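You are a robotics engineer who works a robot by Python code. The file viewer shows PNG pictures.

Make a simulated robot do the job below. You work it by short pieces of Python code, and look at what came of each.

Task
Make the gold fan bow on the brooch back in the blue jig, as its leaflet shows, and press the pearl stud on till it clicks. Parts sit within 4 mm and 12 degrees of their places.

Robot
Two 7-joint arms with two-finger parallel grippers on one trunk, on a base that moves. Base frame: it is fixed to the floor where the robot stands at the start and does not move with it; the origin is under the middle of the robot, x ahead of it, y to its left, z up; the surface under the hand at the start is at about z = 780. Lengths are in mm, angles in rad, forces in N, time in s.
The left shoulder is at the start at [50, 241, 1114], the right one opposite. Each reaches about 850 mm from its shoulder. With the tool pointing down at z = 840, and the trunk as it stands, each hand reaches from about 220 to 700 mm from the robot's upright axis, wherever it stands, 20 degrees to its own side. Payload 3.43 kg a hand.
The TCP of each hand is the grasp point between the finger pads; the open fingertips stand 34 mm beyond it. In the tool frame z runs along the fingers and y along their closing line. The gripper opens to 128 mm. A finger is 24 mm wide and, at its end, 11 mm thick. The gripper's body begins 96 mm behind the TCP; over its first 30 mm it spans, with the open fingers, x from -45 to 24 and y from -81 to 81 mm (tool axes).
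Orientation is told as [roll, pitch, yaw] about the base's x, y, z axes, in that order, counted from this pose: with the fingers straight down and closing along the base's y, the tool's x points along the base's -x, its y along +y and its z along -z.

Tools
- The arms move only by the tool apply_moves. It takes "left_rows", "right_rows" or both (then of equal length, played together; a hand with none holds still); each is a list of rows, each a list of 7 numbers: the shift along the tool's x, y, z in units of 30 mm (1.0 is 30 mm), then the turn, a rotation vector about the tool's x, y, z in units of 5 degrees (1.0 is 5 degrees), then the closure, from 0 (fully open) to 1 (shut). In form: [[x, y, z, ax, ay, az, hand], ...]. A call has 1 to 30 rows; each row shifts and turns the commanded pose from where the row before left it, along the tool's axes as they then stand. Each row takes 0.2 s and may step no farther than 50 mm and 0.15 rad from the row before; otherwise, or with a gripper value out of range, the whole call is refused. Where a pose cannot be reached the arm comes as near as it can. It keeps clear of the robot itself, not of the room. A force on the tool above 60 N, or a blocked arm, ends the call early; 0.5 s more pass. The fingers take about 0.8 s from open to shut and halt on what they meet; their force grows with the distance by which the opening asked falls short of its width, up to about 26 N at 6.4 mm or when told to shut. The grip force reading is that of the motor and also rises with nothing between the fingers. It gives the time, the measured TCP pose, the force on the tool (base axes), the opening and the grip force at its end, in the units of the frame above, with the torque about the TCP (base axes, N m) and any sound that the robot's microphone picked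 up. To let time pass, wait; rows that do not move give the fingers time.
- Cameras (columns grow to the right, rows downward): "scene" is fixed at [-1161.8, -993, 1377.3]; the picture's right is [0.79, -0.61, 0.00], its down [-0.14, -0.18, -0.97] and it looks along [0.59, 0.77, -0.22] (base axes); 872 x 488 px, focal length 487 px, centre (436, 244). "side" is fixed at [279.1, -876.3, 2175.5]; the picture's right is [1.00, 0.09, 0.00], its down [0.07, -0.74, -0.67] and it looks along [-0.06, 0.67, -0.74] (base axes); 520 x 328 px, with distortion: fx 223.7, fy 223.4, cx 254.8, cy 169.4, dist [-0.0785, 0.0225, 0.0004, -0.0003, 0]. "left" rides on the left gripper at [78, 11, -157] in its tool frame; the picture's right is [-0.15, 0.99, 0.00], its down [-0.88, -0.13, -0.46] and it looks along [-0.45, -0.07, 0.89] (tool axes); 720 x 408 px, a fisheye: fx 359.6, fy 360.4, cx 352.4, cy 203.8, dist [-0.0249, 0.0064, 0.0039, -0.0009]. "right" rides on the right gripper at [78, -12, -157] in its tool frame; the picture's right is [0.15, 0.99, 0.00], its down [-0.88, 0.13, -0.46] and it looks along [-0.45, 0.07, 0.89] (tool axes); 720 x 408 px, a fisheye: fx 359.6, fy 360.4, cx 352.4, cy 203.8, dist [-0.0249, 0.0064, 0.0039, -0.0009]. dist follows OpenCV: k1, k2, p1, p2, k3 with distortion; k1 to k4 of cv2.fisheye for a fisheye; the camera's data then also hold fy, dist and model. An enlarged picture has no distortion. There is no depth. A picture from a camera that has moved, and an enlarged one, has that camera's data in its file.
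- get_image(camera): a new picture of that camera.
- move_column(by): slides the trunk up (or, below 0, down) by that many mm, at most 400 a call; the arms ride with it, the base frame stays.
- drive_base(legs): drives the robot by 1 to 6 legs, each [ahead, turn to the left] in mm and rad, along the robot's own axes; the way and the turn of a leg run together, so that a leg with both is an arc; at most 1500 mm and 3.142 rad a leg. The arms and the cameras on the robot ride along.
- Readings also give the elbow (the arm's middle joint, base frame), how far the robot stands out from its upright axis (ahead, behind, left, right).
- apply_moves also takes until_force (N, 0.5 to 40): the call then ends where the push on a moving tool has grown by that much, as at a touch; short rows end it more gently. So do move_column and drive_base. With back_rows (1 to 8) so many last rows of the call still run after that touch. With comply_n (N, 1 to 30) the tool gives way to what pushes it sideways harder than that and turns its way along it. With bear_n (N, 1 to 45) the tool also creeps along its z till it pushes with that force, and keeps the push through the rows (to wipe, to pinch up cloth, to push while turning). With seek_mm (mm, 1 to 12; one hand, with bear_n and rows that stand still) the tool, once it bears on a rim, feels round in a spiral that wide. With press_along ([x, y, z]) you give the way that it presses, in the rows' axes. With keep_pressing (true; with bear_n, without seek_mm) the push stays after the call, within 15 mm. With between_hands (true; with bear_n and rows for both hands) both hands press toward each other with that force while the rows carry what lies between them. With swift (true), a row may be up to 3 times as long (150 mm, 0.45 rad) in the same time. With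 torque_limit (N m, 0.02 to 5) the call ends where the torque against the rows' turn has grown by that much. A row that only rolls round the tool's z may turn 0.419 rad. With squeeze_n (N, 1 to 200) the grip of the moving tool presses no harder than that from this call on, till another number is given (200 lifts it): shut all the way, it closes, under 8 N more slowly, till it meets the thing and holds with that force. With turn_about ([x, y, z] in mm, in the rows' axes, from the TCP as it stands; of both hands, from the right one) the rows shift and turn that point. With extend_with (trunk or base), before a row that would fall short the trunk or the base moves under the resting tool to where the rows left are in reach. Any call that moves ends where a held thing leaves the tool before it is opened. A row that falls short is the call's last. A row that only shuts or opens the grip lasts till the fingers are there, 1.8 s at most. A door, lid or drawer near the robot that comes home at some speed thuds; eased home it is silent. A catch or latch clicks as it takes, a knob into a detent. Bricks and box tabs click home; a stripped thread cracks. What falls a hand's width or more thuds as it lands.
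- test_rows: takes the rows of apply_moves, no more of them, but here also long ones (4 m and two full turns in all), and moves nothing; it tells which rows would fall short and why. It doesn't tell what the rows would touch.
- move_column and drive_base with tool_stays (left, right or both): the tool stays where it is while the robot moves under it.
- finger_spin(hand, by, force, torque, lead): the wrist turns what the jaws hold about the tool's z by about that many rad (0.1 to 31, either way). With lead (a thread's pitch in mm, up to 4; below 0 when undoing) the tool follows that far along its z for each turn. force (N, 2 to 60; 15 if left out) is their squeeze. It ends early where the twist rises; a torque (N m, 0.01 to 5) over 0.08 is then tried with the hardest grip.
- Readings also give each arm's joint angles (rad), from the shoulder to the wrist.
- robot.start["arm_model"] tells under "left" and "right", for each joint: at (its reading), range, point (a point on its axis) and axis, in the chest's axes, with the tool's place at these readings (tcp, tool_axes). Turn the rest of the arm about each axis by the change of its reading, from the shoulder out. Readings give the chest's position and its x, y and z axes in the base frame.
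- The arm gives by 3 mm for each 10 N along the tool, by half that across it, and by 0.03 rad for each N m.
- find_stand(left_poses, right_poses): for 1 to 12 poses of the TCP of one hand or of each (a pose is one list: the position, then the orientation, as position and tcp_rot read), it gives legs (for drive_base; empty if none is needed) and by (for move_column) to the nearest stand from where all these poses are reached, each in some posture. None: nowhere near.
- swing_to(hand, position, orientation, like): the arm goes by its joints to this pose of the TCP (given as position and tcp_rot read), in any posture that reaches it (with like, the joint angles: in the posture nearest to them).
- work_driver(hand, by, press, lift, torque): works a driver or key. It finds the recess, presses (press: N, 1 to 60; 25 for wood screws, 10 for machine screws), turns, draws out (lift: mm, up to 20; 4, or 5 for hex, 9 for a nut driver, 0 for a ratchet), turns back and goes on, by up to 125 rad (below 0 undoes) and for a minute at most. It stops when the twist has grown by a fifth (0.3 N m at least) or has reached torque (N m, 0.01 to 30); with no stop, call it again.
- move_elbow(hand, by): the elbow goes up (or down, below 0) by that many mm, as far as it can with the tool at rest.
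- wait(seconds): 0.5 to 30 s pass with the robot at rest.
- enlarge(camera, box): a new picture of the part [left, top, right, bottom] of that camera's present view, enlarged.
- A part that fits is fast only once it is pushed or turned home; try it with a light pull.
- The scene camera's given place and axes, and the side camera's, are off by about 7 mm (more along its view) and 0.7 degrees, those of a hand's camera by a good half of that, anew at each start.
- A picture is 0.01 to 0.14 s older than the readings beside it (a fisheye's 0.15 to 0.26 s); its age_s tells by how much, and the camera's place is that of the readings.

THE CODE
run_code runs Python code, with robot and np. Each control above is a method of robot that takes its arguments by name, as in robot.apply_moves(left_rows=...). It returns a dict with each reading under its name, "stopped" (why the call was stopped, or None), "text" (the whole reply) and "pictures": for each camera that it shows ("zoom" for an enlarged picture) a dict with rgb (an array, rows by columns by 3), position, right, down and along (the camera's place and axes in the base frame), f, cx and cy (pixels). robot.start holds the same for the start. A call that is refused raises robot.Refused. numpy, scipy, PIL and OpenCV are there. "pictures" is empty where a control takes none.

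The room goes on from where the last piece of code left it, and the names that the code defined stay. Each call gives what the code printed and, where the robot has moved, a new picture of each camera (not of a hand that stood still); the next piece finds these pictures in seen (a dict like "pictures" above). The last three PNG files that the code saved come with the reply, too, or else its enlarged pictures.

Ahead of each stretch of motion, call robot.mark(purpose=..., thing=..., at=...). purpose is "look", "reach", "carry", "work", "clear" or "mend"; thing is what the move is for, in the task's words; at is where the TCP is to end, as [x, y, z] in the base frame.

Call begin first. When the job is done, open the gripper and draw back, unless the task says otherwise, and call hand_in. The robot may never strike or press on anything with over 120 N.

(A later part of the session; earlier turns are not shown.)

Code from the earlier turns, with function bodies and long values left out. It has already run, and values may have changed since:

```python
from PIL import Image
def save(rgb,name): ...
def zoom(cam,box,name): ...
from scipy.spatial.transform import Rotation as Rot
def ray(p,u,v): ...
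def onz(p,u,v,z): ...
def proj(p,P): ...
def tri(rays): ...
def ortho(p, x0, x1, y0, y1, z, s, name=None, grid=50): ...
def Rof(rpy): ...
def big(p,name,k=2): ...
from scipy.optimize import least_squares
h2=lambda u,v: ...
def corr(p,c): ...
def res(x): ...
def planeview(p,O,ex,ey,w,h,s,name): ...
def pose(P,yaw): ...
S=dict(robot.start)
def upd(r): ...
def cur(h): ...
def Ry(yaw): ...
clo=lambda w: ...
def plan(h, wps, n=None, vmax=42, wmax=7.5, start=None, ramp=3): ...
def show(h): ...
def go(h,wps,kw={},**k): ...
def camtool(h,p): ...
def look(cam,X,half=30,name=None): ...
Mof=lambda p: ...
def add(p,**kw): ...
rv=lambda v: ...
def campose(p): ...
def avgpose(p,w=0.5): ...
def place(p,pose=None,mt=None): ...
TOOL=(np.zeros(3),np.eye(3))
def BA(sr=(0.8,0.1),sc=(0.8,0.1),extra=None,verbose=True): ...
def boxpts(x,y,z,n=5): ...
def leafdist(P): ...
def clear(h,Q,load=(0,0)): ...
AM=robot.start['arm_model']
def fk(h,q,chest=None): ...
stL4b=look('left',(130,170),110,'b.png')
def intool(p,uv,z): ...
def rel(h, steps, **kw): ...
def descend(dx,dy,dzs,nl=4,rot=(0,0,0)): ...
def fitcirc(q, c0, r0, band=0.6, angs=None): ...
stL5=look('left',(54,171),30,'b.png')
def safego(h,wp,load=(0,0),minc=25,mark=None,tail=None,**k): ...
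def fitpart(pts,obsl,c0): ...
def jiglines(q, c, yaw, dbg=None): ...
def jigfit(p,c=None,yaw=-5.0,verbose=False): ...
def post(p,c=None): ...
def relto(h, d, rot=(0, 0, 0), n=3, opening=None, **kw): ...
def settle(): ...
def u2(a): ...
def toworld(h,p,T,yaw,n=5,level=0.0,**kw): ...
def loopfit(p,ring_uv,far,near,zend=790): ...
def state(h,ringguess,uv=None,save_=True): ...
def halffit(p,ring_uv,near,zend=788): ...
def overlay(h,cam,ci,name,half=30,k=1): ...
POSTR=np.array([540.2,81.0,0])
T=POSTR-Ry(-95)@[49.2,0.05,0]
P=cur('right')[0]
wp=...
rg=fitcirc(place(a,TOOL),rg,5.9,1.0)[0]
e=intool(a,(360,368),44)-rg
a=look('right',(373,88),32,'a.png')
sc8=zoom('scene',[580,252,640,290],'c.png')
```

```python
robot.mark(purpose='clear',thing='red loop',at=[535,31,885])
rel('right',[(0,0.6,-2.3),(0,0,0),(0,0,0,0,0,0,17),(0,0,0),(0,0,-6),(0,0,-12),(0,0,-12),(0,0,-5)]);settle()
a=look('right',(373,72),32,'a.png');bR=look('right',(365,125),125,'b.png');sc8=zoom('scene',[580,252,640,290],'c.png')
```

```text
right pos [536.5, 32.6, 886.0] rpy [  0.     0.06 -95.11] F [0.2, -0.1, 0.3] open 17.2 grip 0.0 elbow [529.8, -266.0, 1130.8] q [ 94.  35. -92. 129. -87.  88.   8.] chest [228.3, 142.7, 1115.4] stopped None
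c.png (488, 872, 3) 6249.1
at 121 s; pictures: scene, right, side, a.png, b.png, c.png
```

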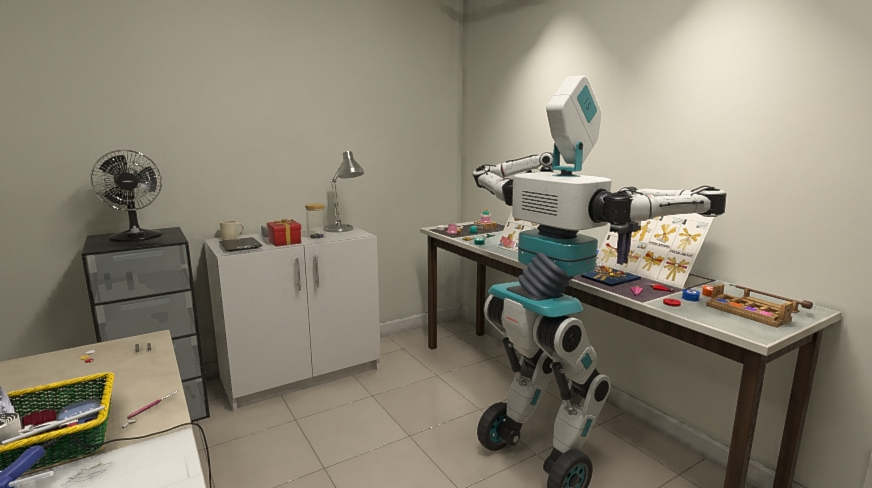

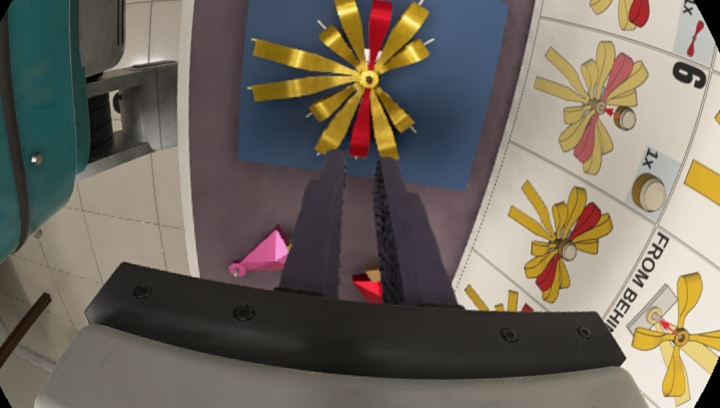

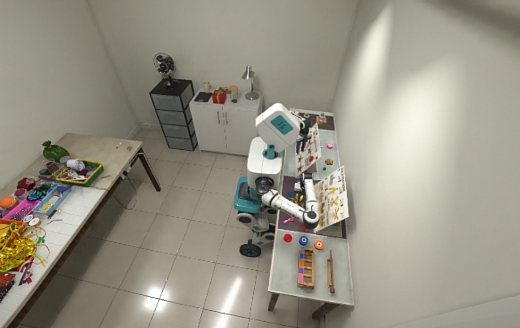

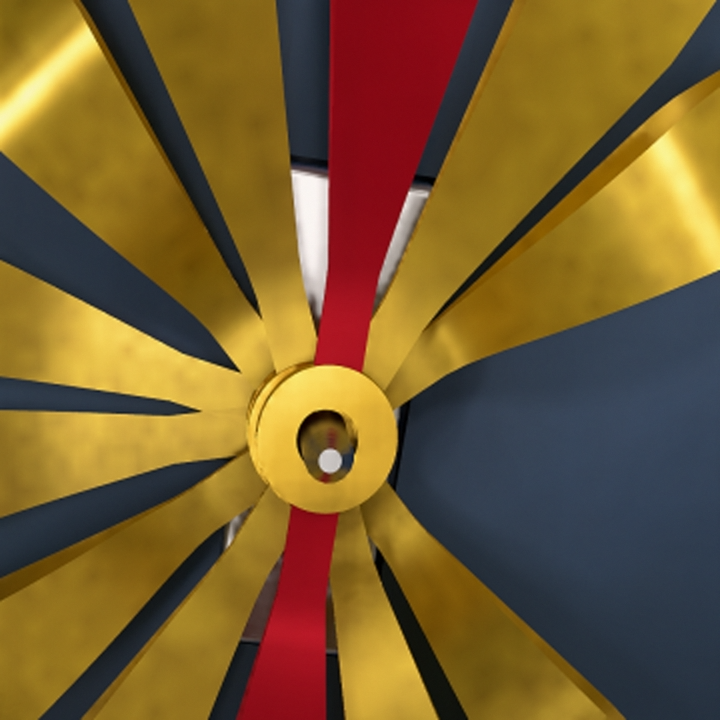

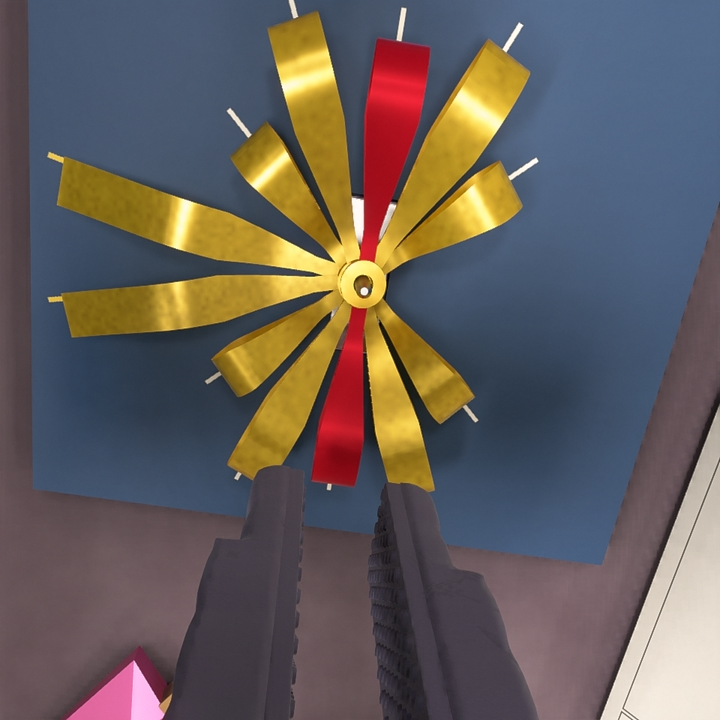

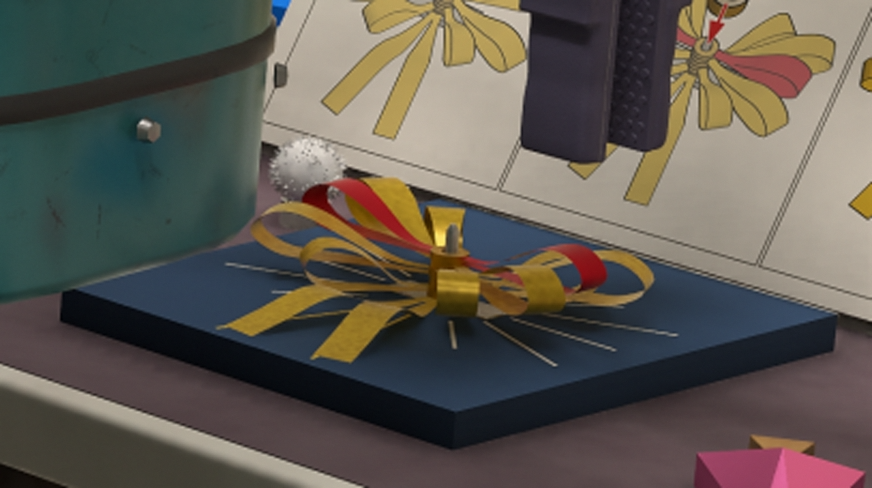

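```python
q=place(stL5)
top=[(290,325),(310,314),(340,311),(380,320),(420,341),(455,375),(474,410),(478,432),(470,457),(450,471),(425,475)]
bot=[(415,285.5),(450,289),(490,306),(525,337),(547,373),(552,398),(545,422),(530,435)]
def r_(x):
    return [np.linalg.norm(onz(q,*u,780+x[3])[:2]-x[:2])-x[2] for u in top]+[np.linalg.norm(onz(q,*u,780)[:2]-x[:2])-x[2] for u in bot]
s=least_squares(r_,[783,712,9,10]);print(s.x,s.fun);STUD=s.x
ortho(place(stL4b),660,920,640,860,780,3.5,'a.png',25)
for yaw in(-90,-110):
    print(robot.find_stand(left_poses=[pose([STUD[0],STUD[1],817],yaw),pose([STUD[0],STUD[1],1105],yaw),pose([540,81,845],-95)])['text'])
```

```text
[786.74 709.67   9.43   9.03] [ 0.08 -0.05 -0.11 -0.07  0.05 -0.   -0.    0.08  0.14  0.13  0.1  -0.12  0.05  0.23  0.04 -0.08 -0.12 -0.17 -0.2 ]
legs: [[0.0, -1.326], [-309.2, 0.0], [0.0, 0.279]]
by: 0.0
legs: [[0.0, -1.326], [-309.2, 0.0], [0.0, 0.279]]
by: 0.0
at 121 s; pictures: scene, side, a.png
```

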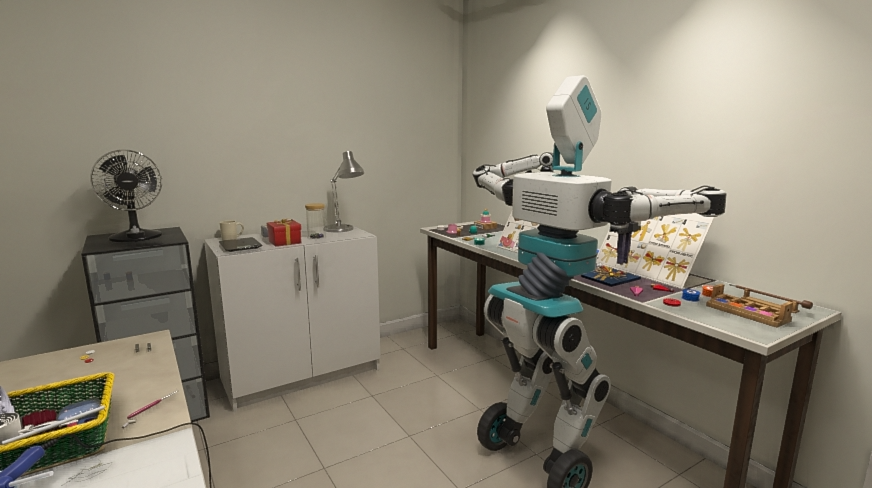

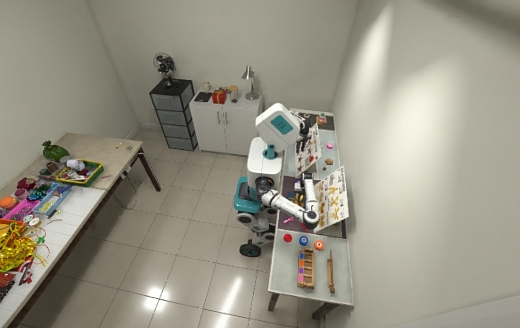

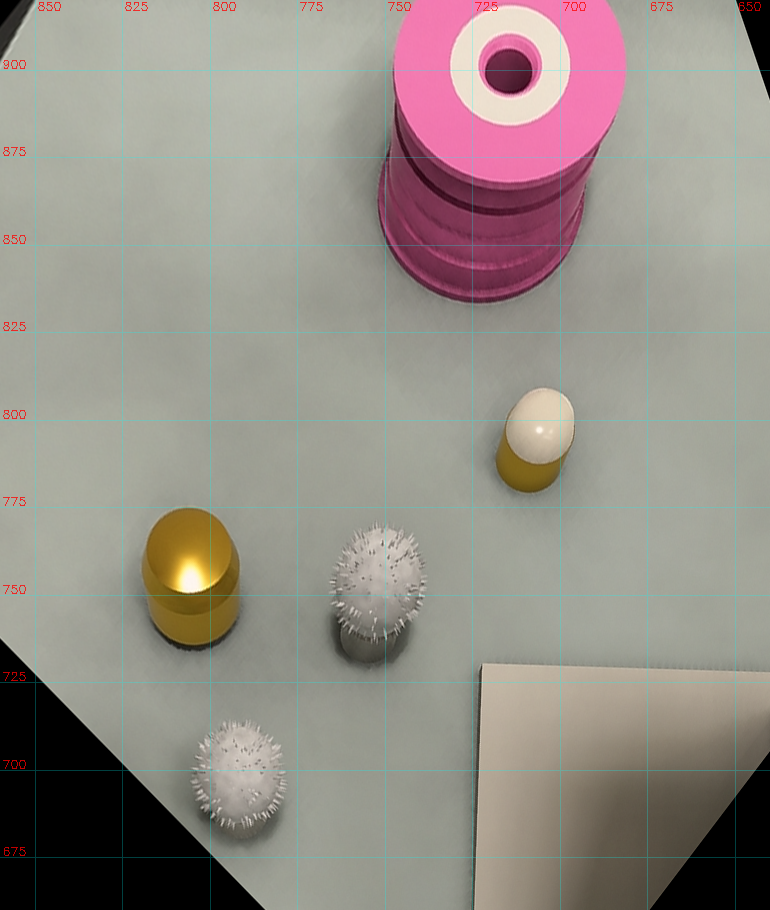

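```python
def chestof(x,y,hd,z): return np.array([x,y,z],float),rv([0,0,np.radians(hd)])
def swiv(pts):
    s,e,w=pts[1],pts[3],pts[5];L=(w-s)/np.linalg.norm(w-s);up=np.array([0,0,1.])-L*L[2];up/=np.linalg.norm(up);lf=np.cross(up,L);return np.degrees(np.arctan2((e-s)@up,(e-s)@lf))
def ik(h,P,R,sw,ch,q0):
    lo,hi=np.array(AM[h]['range']).T
    def r(q):
        p,Rr,pts=fk(h,q,ch);return np.r_[p-P,200*Rot.from_matrix(Rr@R.T).as_rotvec(),2*((swiv(pts)-sw+180)%360-180)]
    s=least_squares(r,np.clip(q0,lo+1e-3,hi-1e-3),bounds=(lo,hi),max_nfev=60);return s.x,np.abs(s.fun).max()
def armclear(q,ch=None):
    pts=fk('left',q,ch)[2];t=np.linspace(0,1,40)[:,None];return leafdist(np.vstack([pts[3]+(pts[5]-pts[3])*t,pts[1]+(pts[3]-pts[1])*t]))
print('now swivel',swiv(fk('left',S['left_joint angles'])[2]))
for name,stn in {'turn25':(228,143,-25,1225),'turn32':(228,143,-32,1225),'turn32low':(228,143,-32,1115),'side':(235,400,-15,1225),'sidelow':(235,400,-15,1115),'along':(150,560,-75,1225)}.items():
    ch=chestof(*stn);print(name)
    for z in(1105,818):
        for sw in(0,30,60,85):
            best=None
            for q0 in([90,60,-90,50,90,-85,-100],[120,50,-170,50,60,-60,-100],[60,110,-90,60,90,-85,-100],[90,50,-160,50,0,-50,-100]):
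                q,e=ik('left',np.array([STUD[0],STUD[1],z]),Ry(-80),sw,ch,np.radians(q0))
                if best is None or e<best[1]-0.5:best=(q,e)
            print('  ',z,sw,np.degrees(best[0]).round(),round(best[1],1),'clear',round(armclear(best[0],ch)))
```

```text
now swivel -7.392458157302919
turn25
   1105 0 [  16.  101.  -12.   52.   95. -101.  -95.] 0.0 clear 267
   1105 30 [  3. 113. -25.  52. 122. -88. -99.] 0.0 clear 294
   1105 60 [ -12.  124.  -40.   52.  150.  -79. -109.] 0.0 clear 307
   1105 85 [ -21.  131.  -47.   54.  164.  -75. -114.] 16.0 clear 311
   818 0 [ -0.  74.  -7.  45.  83. -74. -98.] 0.0 clear 38
   818 30 [  36.   83.  -70.   45.  111.  -63. -100.] 0.0 clear 55
   818 60 [  87.   77. -147.   39.  143.  -58. -110.] 3.4 clear 67
   818 85 [ -66.  111.  -13.   53.  164.  -45. -113.] 10.8 clear 77
turn32
   1105 0 [  52.  108.  -48.   54.   96. -101.  -97.] 0.0 clear 267
   1105 30 [  25.  117.  -50.   54.  122.  -88. -101.] 0.0 clear 295
   1105 60 [   4.  124.  -59.   54.  150.  -78. -111.] 0.0 clear 308
   1105 85 [  -8.  129.  -63.   55.  164.  -74. -117.] 15.9 clear 312
   818 0 [ -34.   71.   29.   47.   83.  -74. -100.] 0.0 clear 38
   818 30 [ 113.   99. -147.   51.  110.  -60. -100.] 3.1 clear 56
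   818 60 [ -30.   93.  -32.   47.  143.  -53. -110.] 0.0 clear 71
   818 85 [ -56.  101.  -23.   49.  164.  -48. -117.] 10.9 clear 82
turn32low
   1105 0 [  14.  112.   -8.   35.   97. -111. -106.] 0.0 clear 222
   1105 30 [   7.  120.  -31.   35.  125. -103. -109.] 0.0 clear 246
   1105 60 [  -3.  127.  -51.   35.  152.  -97. -116.] 0.0 clear 250
   1105 85 [ 149.   65.  -52.    2.   -5. -115. -125.] 6.0 clear 208
   818 0 [ 110.  107. -112.   58.   87.  -84.  -95.] 0.0 clear 18
   818 30 [ 55. 104. -86.  58. 114. -70. -98.] 0.0 clear 42
   818 60 [   5.  108.  -63.   58.  144.  -59. -108.] 0.0 clear 61
   818 85 [ -19.  114.  -58.   59.  164.  -54. -116.] 11.9 clear 73
side
   1105 0 [ 119.   68. -108.   89.  100. -100.  -45.] 0.0 clear 273
   1105 30 [ 144.   57. -147.   86.  117.  -86.  -51.] 12.3 clear 302
   1105 60 [-24. 146.  -3.  89. 148. -65. -69.] 0.0 clear 312
   1105 85 [-25. 147.  -7.  87. 154. -64. -75.] 43.7 clear 307
   818 0 [ 52.  64. -68.  84.  76. -75. -47.] 0.0 clear 48
   818 30 [  95.   61. -130.   84.   97.  -55.  -46.] 0.0 clear 71
   818 60 [ 102.   52. -147.   78.  114.  -48.  -52.] 31.1 clear 84
   818 85 [  98.   47. -147.   69.  123.  -52.  -60.] 73.6 clear 92
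sidelow
   1105 0 [ 135.   60. -113.   77.  108. -110.  -49.] 0.0 clear 239
   1105 30 [-24. 133.  25.  77. 129. -94. -58.] 0.0 clear 281
   1105 60 [-19. 147.   3.  76. 148. -84. -70.] 12.5 clear 297
   1105 85 [-20. 147.  -0.  75. 152. -83. -74.] 58.5 clear 292
   818 0 [ 73.  71. -79.  92.  84. -85. -45.] 0.0 clear 41
   818 30 [ 123.   62. -147.   92.  106.  -63.  -47.] 0.0 clear 60
   818 60 [ 118.   54. -147.   83.  114.  -65.  -51.] 47.4 clear 70
   818 85 [ 113.   49. -147.   74.  120.  -68.  -56.] 88.7 clear 75
along
   1105 0 [  77.  144.  -71.   98.  102. -100.  -48.] 0.0 clear 272
   1105 30 [ 53. 147. -76.  95. 121. -82. -56.] 7.8 clear 306
   1105 60 [ 27. 147. -84.  90. 146. -70. -73.] 18.3 clear 318
   1105 85 [ 11. 147. -89.  89. 164. -64. -86.] 20.5 clear 318
   818 0 [ 109.  144. -118.   93.   73.  -75.  -49.] 0.0 clear 45
   818 30 [  85.  133. -123.   93.   92.  -53.  -46.] 0.0 clear 73
   818 60 [  54.  121. -119.   93.  119.  -32.  -55.] 0.0 clear 91
   818 85 [  19.  115. -105.   94.  164.  -20.  -86.] 1.4 clear 97
at 121 s; pictures: none, as the robot has not moved
```

```python
robot.mark(purpose='reach',thing='pearl stud',at=[787,710,817])
r=upd(robot.move_column(by=105));show('left');show('right')
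if r['stopped'] is None:
    r=upd(robot.drive_base(legs=[[0,-0.41]]));print(r['text'])
```

```text
left pos [533.8, 430.1, 1104.9] rpy [ -0.4   0.  -59.7] F [0.5, -0.6, -0.6] open 33.3 grip 0.1 elbow [383.6, 674.5, 1249.8] q [ 108.   76.  -82.  133.  112. -106.    2.] chest [227.3, 142.0, 1220.0] stopped None
right pos [536.7, 31.7, 992.1] rpy [ -0.17   0.11 -95.  ] F [0.0, 0.4, 0.1] open 17.2 grip 0.0 elbow [530.8, -268.0, 1236.2] q [ 94.  35. -92. 129. -87.  88.   8.] chest [227.3, 142.0, 1220.0] stopped None
t: 124.8
left_position: [622.5, 285.2, 1104.5]
left_tcp_rot: [-0.007, 0.001, -1.449]
left_ft_force: [-0.9, 0.1, -0.7]
left_torque: [0.0, 0.0, 0.0]
left_opening: 33.3
left_grip_force: 0.2
left_joint angles: [1.888, 1.321, -1.422, 2.313, 1.955, -1.847, 0.04]
left_elbow: [584.0, 568.8, 1253.4]
right_position: [467.0, -80.9, 991.3]
right_tcp_rot: [-0.002, 0.001, -2.069]
right_ft_force: [0.4, 1.1, -1.1]
right_torque: [-0.02, 0.05, 0.05]
right_opening: 17.2
right_grip_force: 0.0
right_joint angles: [1.635, 0.607, -1.604, 2.258, -1.525, 1.541, 0.138]
right_elbow: [343.0, -356.8, 1234.5]
trunk travel left (down, up): [-391.0, 10.0]
robot x, y, heading: [224.5, 141.6, -0.441]
stands out: [378.0, 280.0, 600.0, 459.0]
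chest position: [227.2, 142.4, 1220.1]
chest axes: [[0.9055, -0.4244, 0.0002], [0.4244, 0.9055, -0.0004], [0.0, 0.0004, 1.0]]
stops so far: 1
at 125 s; pictures: scene, right, left, side
```

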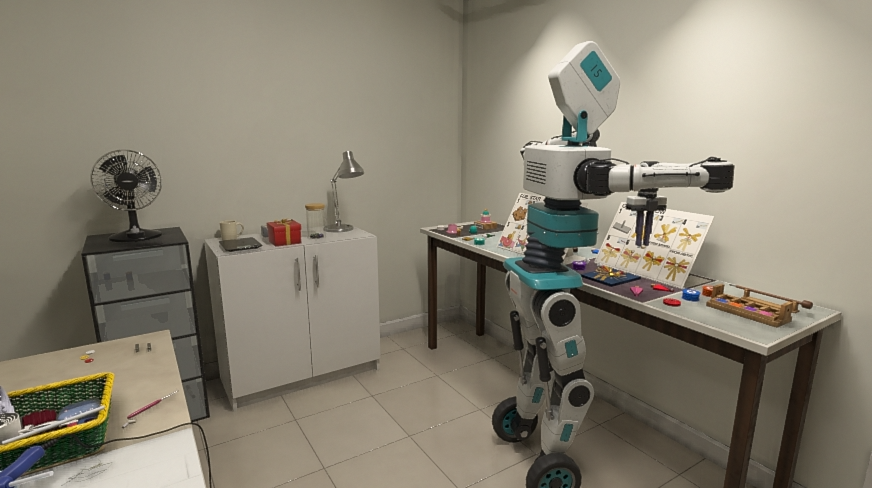

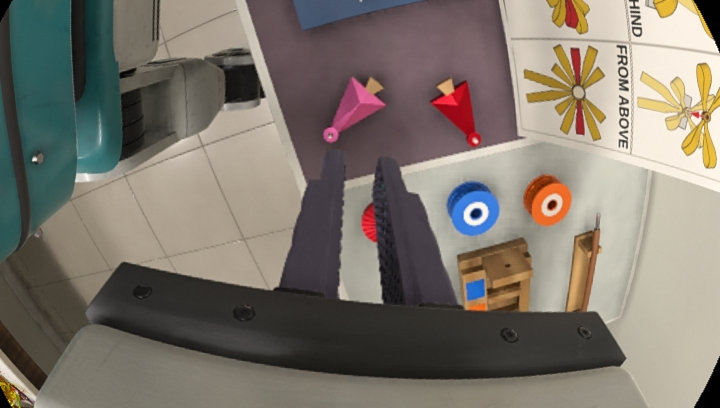

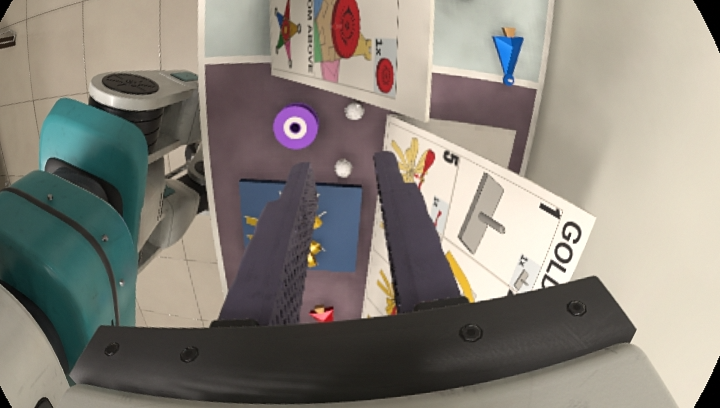

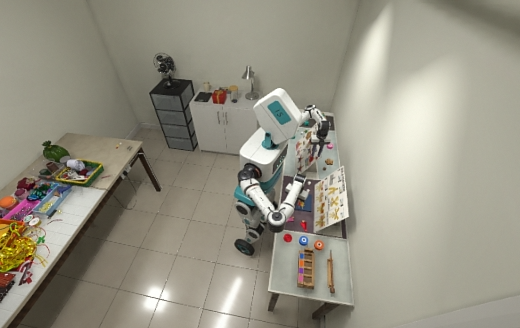

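```python
def clear(h,Q,load=(0,0)):
    o=[]
    for q in Q:
        w=128*(1-q[4])/2+19
        G=np.vstack([boxpts((-12,12),(-w,w),(-96,34),8),boxpts((-26,26),(-68,68),(-145,-96)),boxpts((-46,-24),(-22,22),(-145,-96)),boxpts((40,105),(-30,30),(-200,-145)),boxpts((-42,42),(-42,42),(-280,-145)),boxpts(load,(-10,10),(15,42))])
        o.append(leafdist(q[:3]+G@Rof([q[5],q[6],np.radians(q[3])]).T))
    return np.round(o)
wl=[(680,330,1112,-85,None),(760,410,1100,-88,None),(790,520,1020,-91,None),(789,660,985,-92,None),(787.5,710,945,-92,None)]
lr,Ql=plan('left',wl);rr,Qr=plan('right',[(440,-205,1000,-118.5,None)],n=len(lr))
c=clear('left',Ql);print(len(lr),c)
ext=[[0,0,1.07,0,0,0,lr[-1][6]]]*4;t=robot.test_rows(left_rows=lr+ext,right_rows=rr+[[0,0,0,0,0,0,rr[-1][6]]]*4)['text'];print(t)
if t.startswith('every') and c.min()>=24:
    upd(robot.apply_moves(left_rows=lr,right_rows=rr));settle();show('left');show('right')
    print('swivel',swiv(fk('left',S['left_joint angles'])[2]),'armclear',armclear(S['left_joint angles']))
    sA=look('left',[*STUD[:2],789],32,'a.png')
```

```text
15 [26. 22. 24. 30. 46. 58. 68. 75. 77. 72. 65. 57. 44. 37. 37.]
every row is in reach
at 125 s; pictures: scene, side
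```

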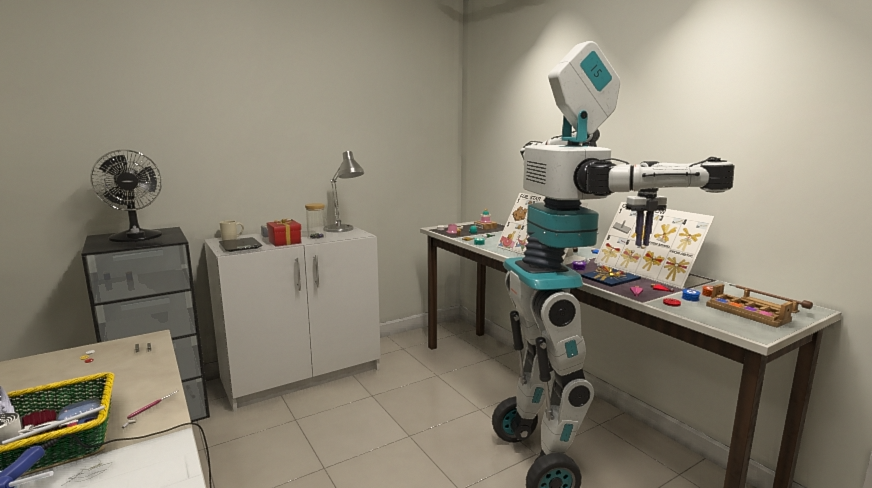

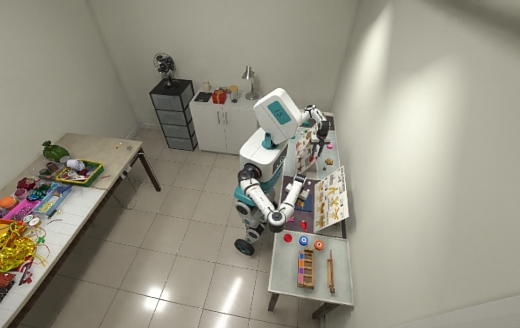

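```python
wl=[(665,318,1122,-85,None),(760,410,1105,-88,None),(790,520,1020,-91,None),(789,660,985,-92,None),(787.5,710,945,-92,None)]
lr,Ql=plan('left',wl);rr,Qr=plan('right',[(440,-205,1000,-118.5,None)],n=len(lr))
c=clear('left',Ql);print(len(lr),c)
t=robot.test_rows(left_rows=lr+ext,right_rows=rr+[[0,0,0,0,0,0,rr[-1][6]]]*4)['text'];print(t)
if t.startswith('every') and c.min()>=24:
    upd(robot.apply_moves(left_rows=lr,right_rows=rr));settle();show('left');show('right')
    print('swivel',swiv(fk('left',S['left_joint angles'])[2]),'armclear',armclear(S['left_joint angles']))
    sA=look('left',[*STUD[:2],789],32,'a.png')
```

```text
15 [29. 32. 33. 38. 49. 59. 68. 75. 77. 72. 65. 57. 44. 37. 37.]
every row is in reach
left pos [790.4, 708.0, 944.6] rpy [  0.17  -0.06 -91.96] F [0.2, 0.3, 0.3] open 33.3 grip 0.2 elbow [505.1, 622.3, 1217.4] q [  92.   95. -100.   57.   94.  -83. -105.] chest [227.2, 142.0, 1220.3] stopped None
right pos [438.6, -207.1, 999.6] rpy [  -0.11    0.06 -118.66] F [0.5, 0.0, 0.0] open 17.2 grip 0.0 elbow [211.4, -405.6, 1234.3] q [ 95.  61. -92. 131. -87.  90. -16.] chest [227.2, 142.0, 1220.3] stopped None
swivel 7.22500903357369 armclear 146.49413191383334
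at 129 s; pictures: scene, right, left, side, a.png
```

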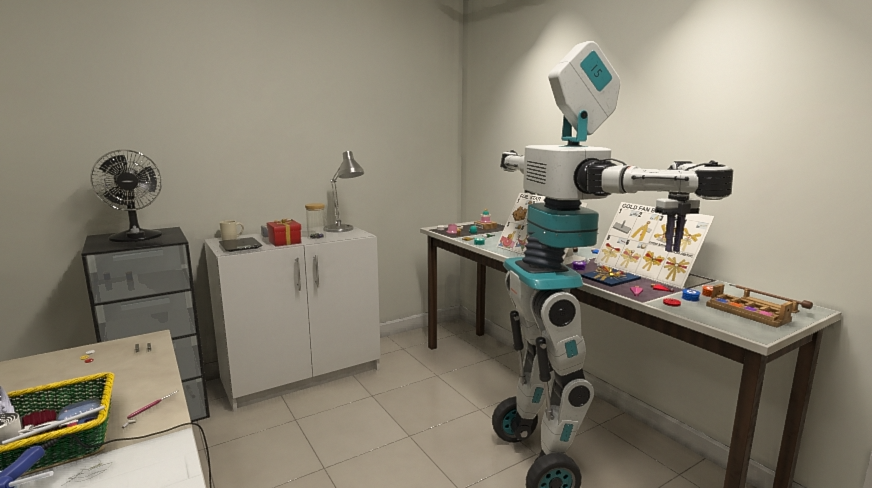

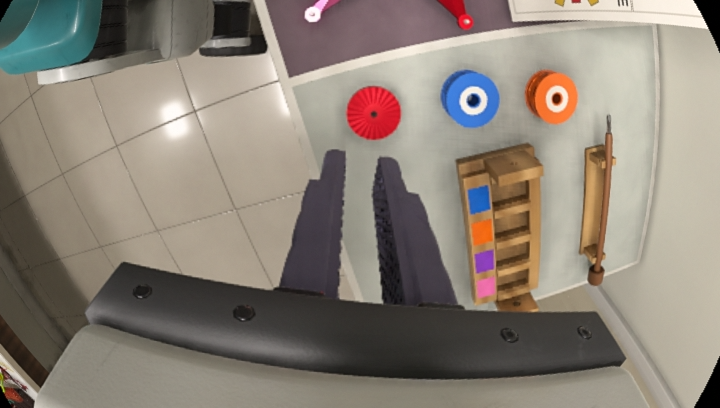

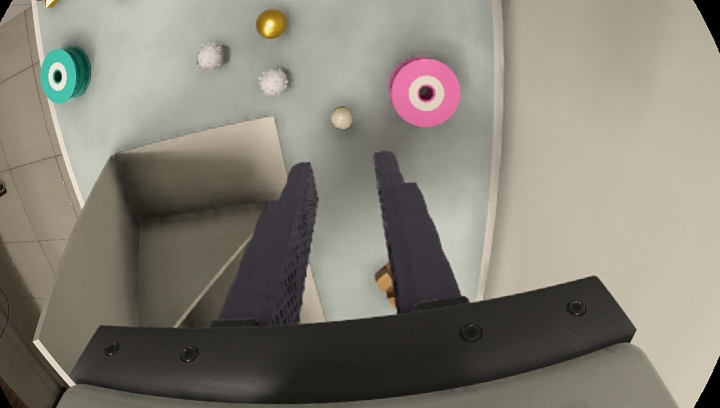

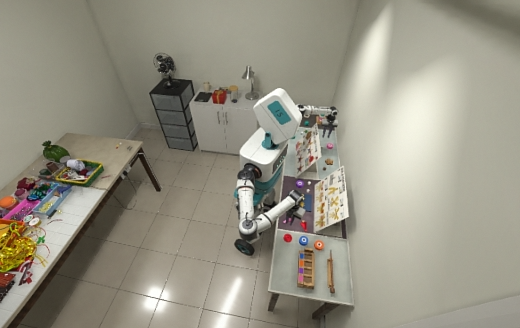

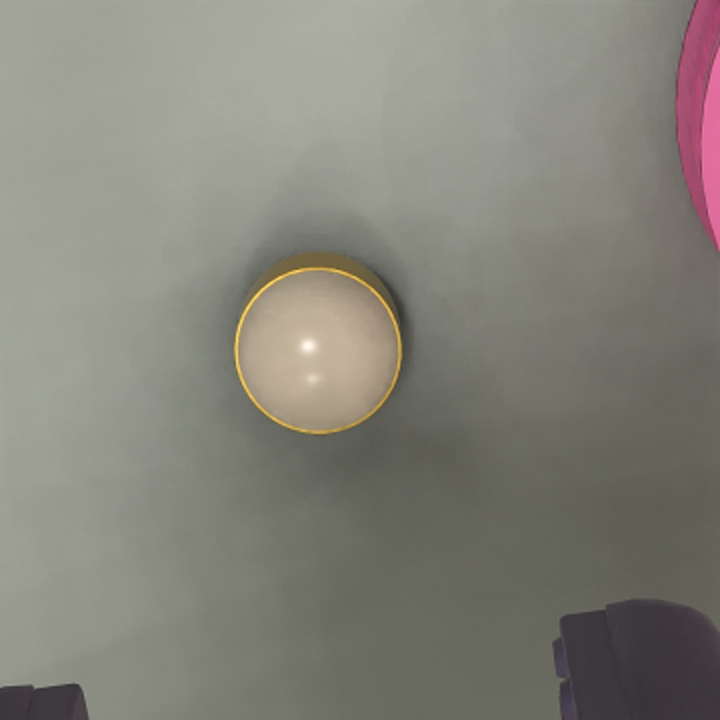

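```python
q=place(sA);c=fitcirc(q,onz(q,318.5,350,789),9.45,0.25);print(c)
lc=look('left',(45,335),35,'b.png')
toworld('left',sA,(c[0][0],c[0][1],856),-92,n=6);settle()
print('swivel',swiv(fk('left',S['left_joint angles'])[2]),'armclear',armclear(S['left_joint angles']))
sB=look('left',[*c[0][:2],789],32,'a.png');q=place(sB);c=fitcirc(q,c[0],9.45,1.5);print(c,avgpose(sB)[0])
sd=robot.enlarge(camera='side',box=[295,103,345,155])['pictures']['zoom'];big(sd,'c.png')
```

```text
(array([787.59, 713.06, 789.  ]), np.float64(19.165), 0.02)
left pos [785.7, 715.2, 856.2] rpy [  0.17  -0.06 -91.96] F [0.2, -0.4, -0.6] open 33.3 grip 0.0 elbow [529.4, 611.4, 1205.2] q [  80.   89. -112.   50.  112.  -66. -110.] chest [227.2, 141.9, 1220.3] stopped None
swivel 29.416260652978433 armclear 83.58209507085704
(array([787.19, 712.81, 789.  ]), np.float64(19.253), 0.007) [785.83 714.64 855.99]
at 131 s; pictures: scene, left, side, b.png, a.png, c.png
```

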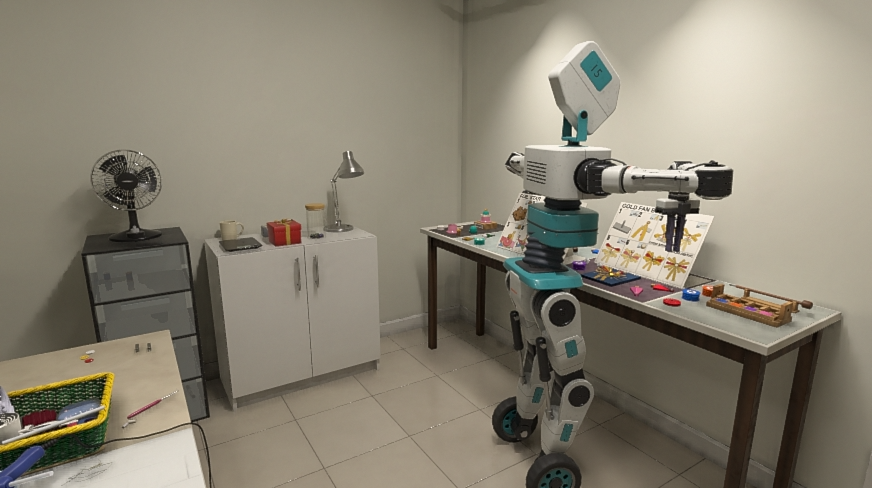

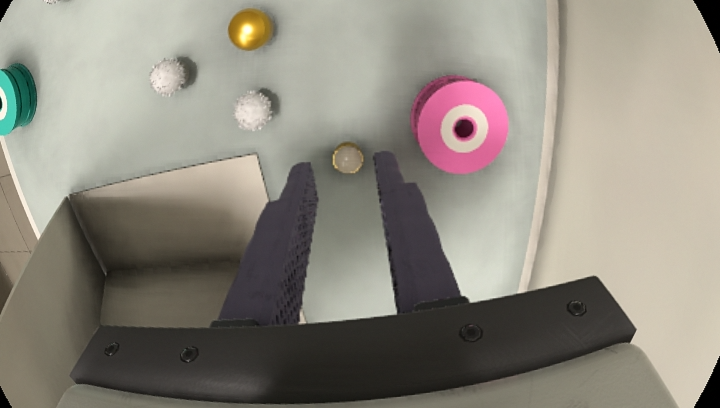

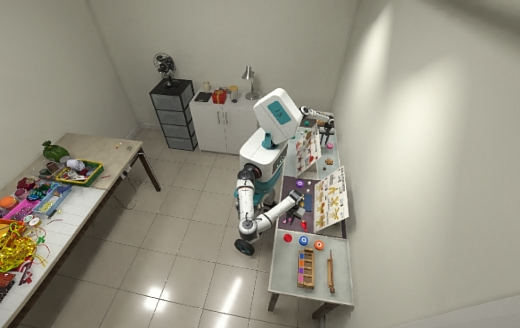

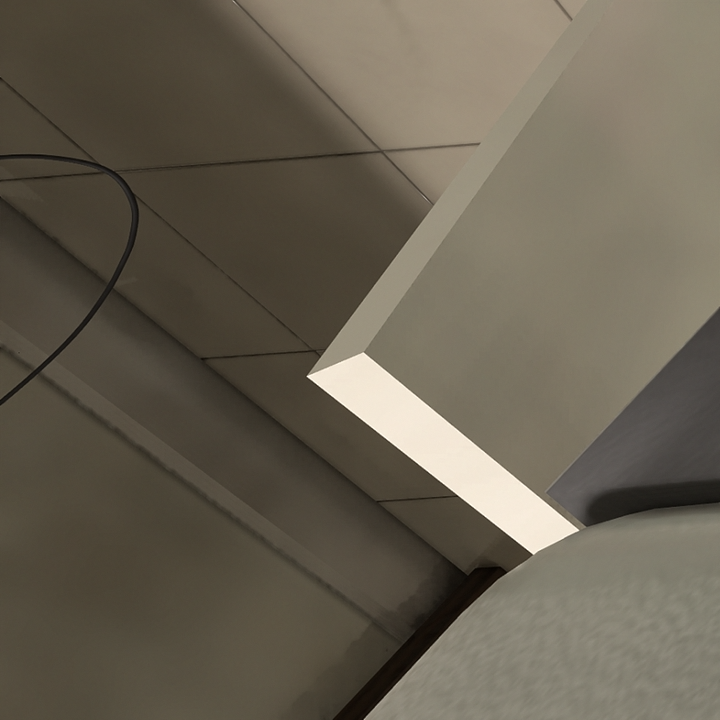

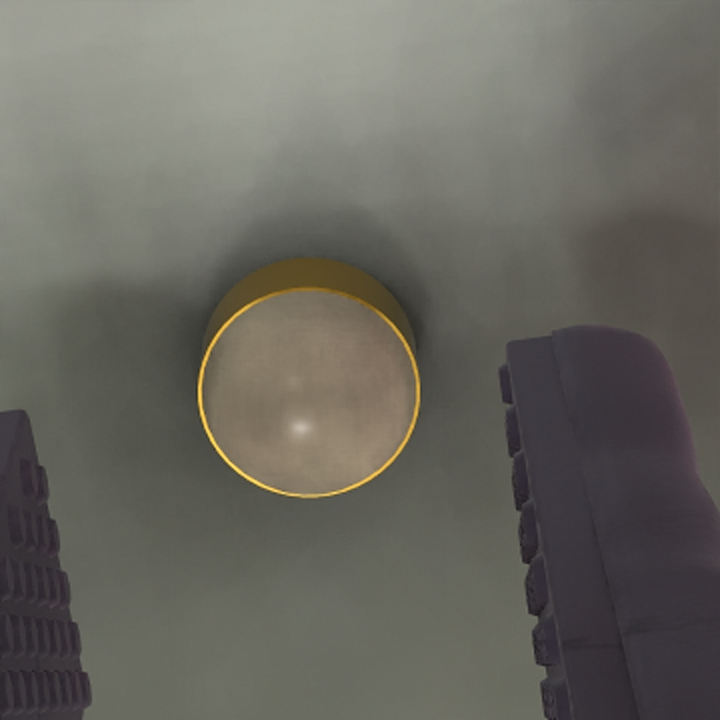

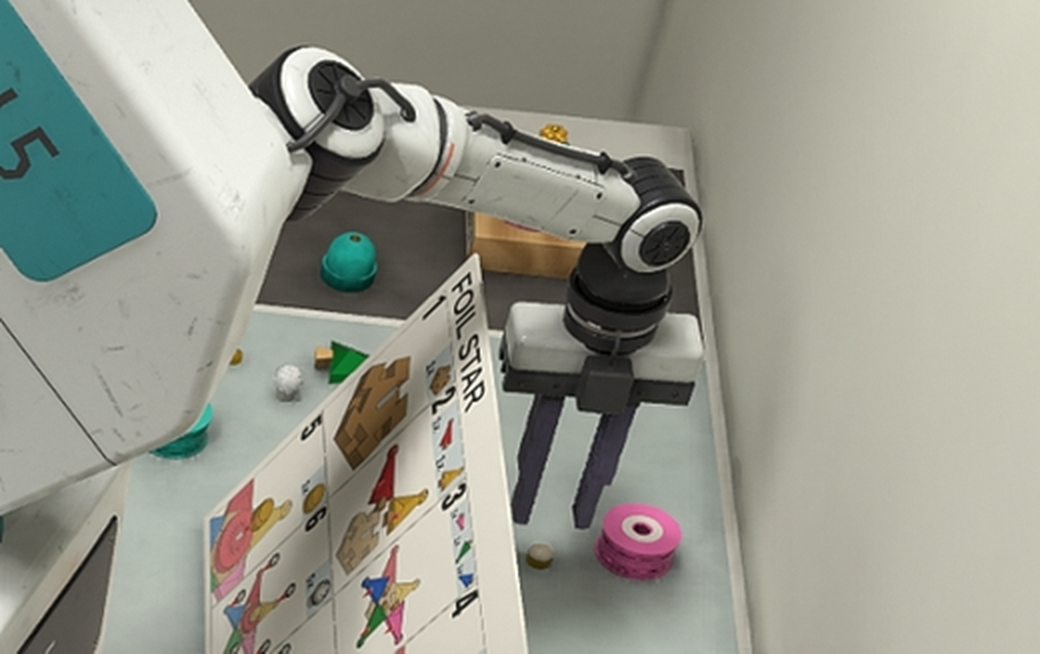

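```python
toworld('left',sB,(c[0][0],c[0][1],817.3),-92,n=6);settle()
print('armclear',armclear(S['left_joint angles']))
sC=look('left',(347,182),32,'a.png');q=place(sC);c2=fitcirc(q,c[0],9.6,1.5);print(c2,avgpose(sC)[0])
P,R=avgpose(sC);e=R.T@(c2[0]-P);print(e)
if abs(e[1])<3 and abs(e[0])<4:
    rel('left',[(0,e[1]*0.7,0,0,0,0,28),(0,0,0,0,0,0,0)],squeeze_n=200)
    sD=look('left',(347,182),32,'b.png');print(fitcirc(place(sD,TOOL),[e[0],0,e[2]],9.6,1.0))
```

```text
left pos [786.3, 711.9, 818.3] rpy [  0.17  -0.06 -91.96] F [0.5, -0.5, 0.2] open 33.3 grip 0.1 elbow [547.8, 596.7, 1195.7] q [  72.   84. -115.   45.  122.  -60. -114.] chest [227.2, 142.0, 1220.3] stopped None
armclear 59.60828457131902
(array([787.19, 712.51, 789.  ]), np.float64(19.21), 0.034) [786.75 712.54 818.11]
[-0.02  0.35 29.11]
left pos [786.4, 712.1, 818.3] rpy [  0.17  -0.06 -91.96] F [0.3, -0.4, 0.8] open 17.7 grip 25.3 elbow [547.8, 596.7, 1195.7] q [  72.   84. -115.   45.  122.  -60. -114.] chest [227.2, 142.0, 1220.3] stopped None
(array([-0.27,  0.07, 29.11]), np.float64(18.974), 0.04)
at 134 s; pictures: scene, left, side, a.png, b.png
```

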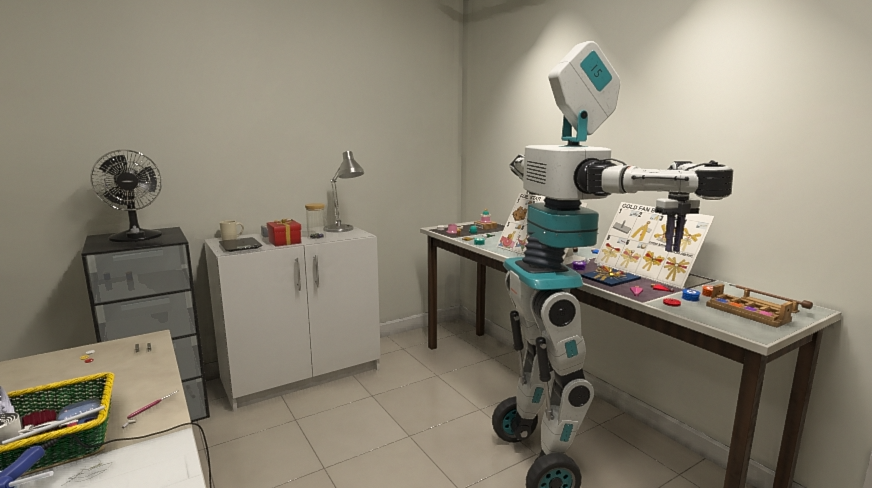

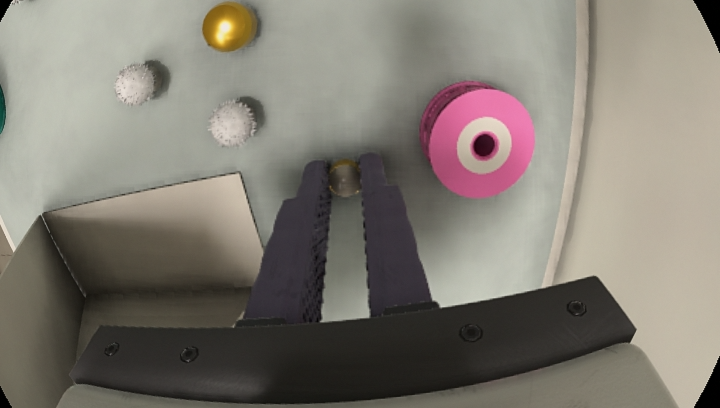

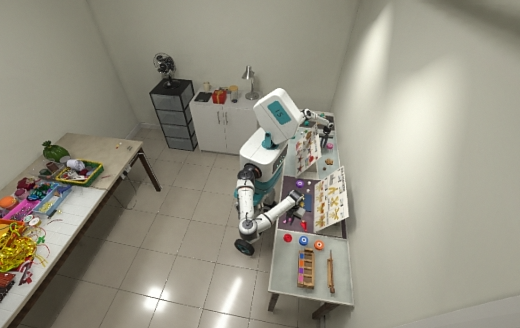

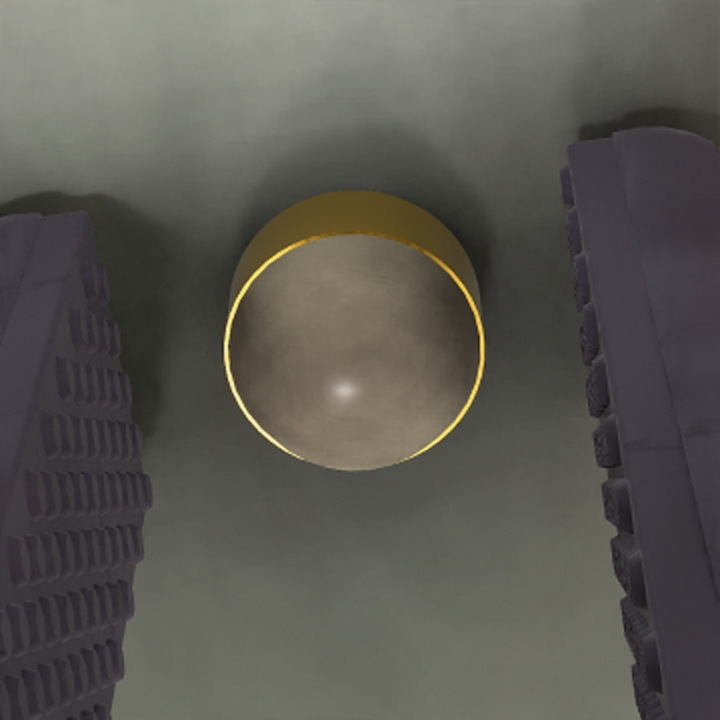

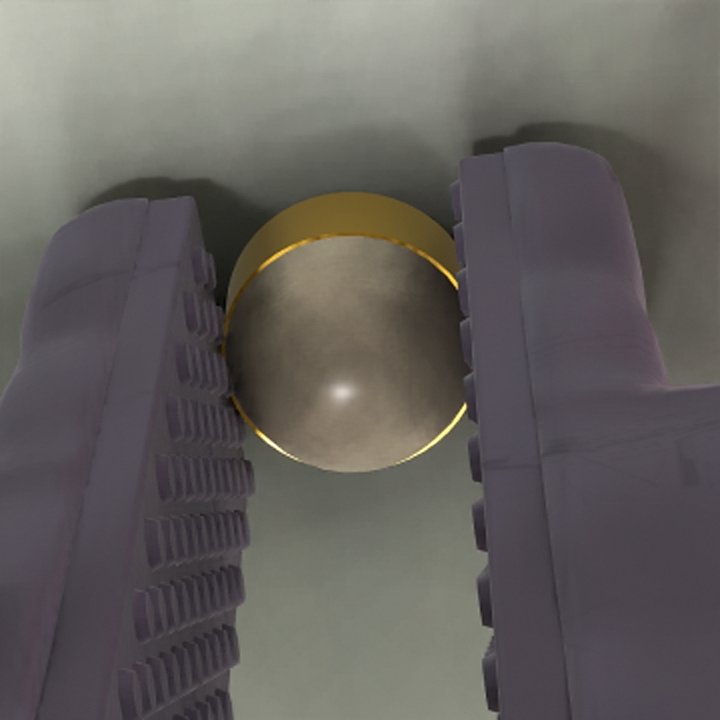

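```python
for p,uv in((sA,((234.5,351),(402.5,349))),(sB,((197.5,391),(421,392))),(sC,((223.5,347),(486,346)))):
    q=place(p);print(np.linalg.norm(onz(q,*uv[0],789)-onz(q,*uv[1],789)),q['position'][2]-789)
P=cur('left')[0]
wp=[(P[0]+2,P[1],930,-92,None),(790,660,990,-92,None),(790,520,1035,-92,None),(760,410,1110,-93,None),(668,305,1126,-94,None),(575,170,1040,-95,None),(540,84,940,-95,None),(539.5,81,892,-95,None)]
if safego('left',wp,mark=('carry','pearl stud',[540,81,846]),tail=46,vmax=45):
    settle();sE=look('left',(347,170),36,'a.png');sF=look('left',(345,150),150,'b.png');sc8=zoom('scene',[580,245,640,285],'c.png')
```

```text
19.321104850850453 309.069688409156
19.38178577017422 220.51997511408717
19.373272280043953 182.66904526403107
25 [ 61.  51.  36.  38.  48.  64.  75.  84.  95.  91.  82.  75.  59.  43.  37.  43.  58.  87. 116. 145. 148. 151. 135. 120. 113.] every row is in reach
left pos [537.8, 82.4, 891.1] rpy [ -0.29  -0.11 -95.11] F [0.8, -0.4, 0.6] open 17.7 grip 25.9 elbow [683.2, 338.8, 1185.1] q [  84.   29. -103.  125.   77.  -80.   28.] chest [227.2, 141.9, 1219.7] stopped None
c.png (488, 872, 3) 5936.7
at 140 s; pictures: scene, left, side, a.png, b.png, c.png
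```

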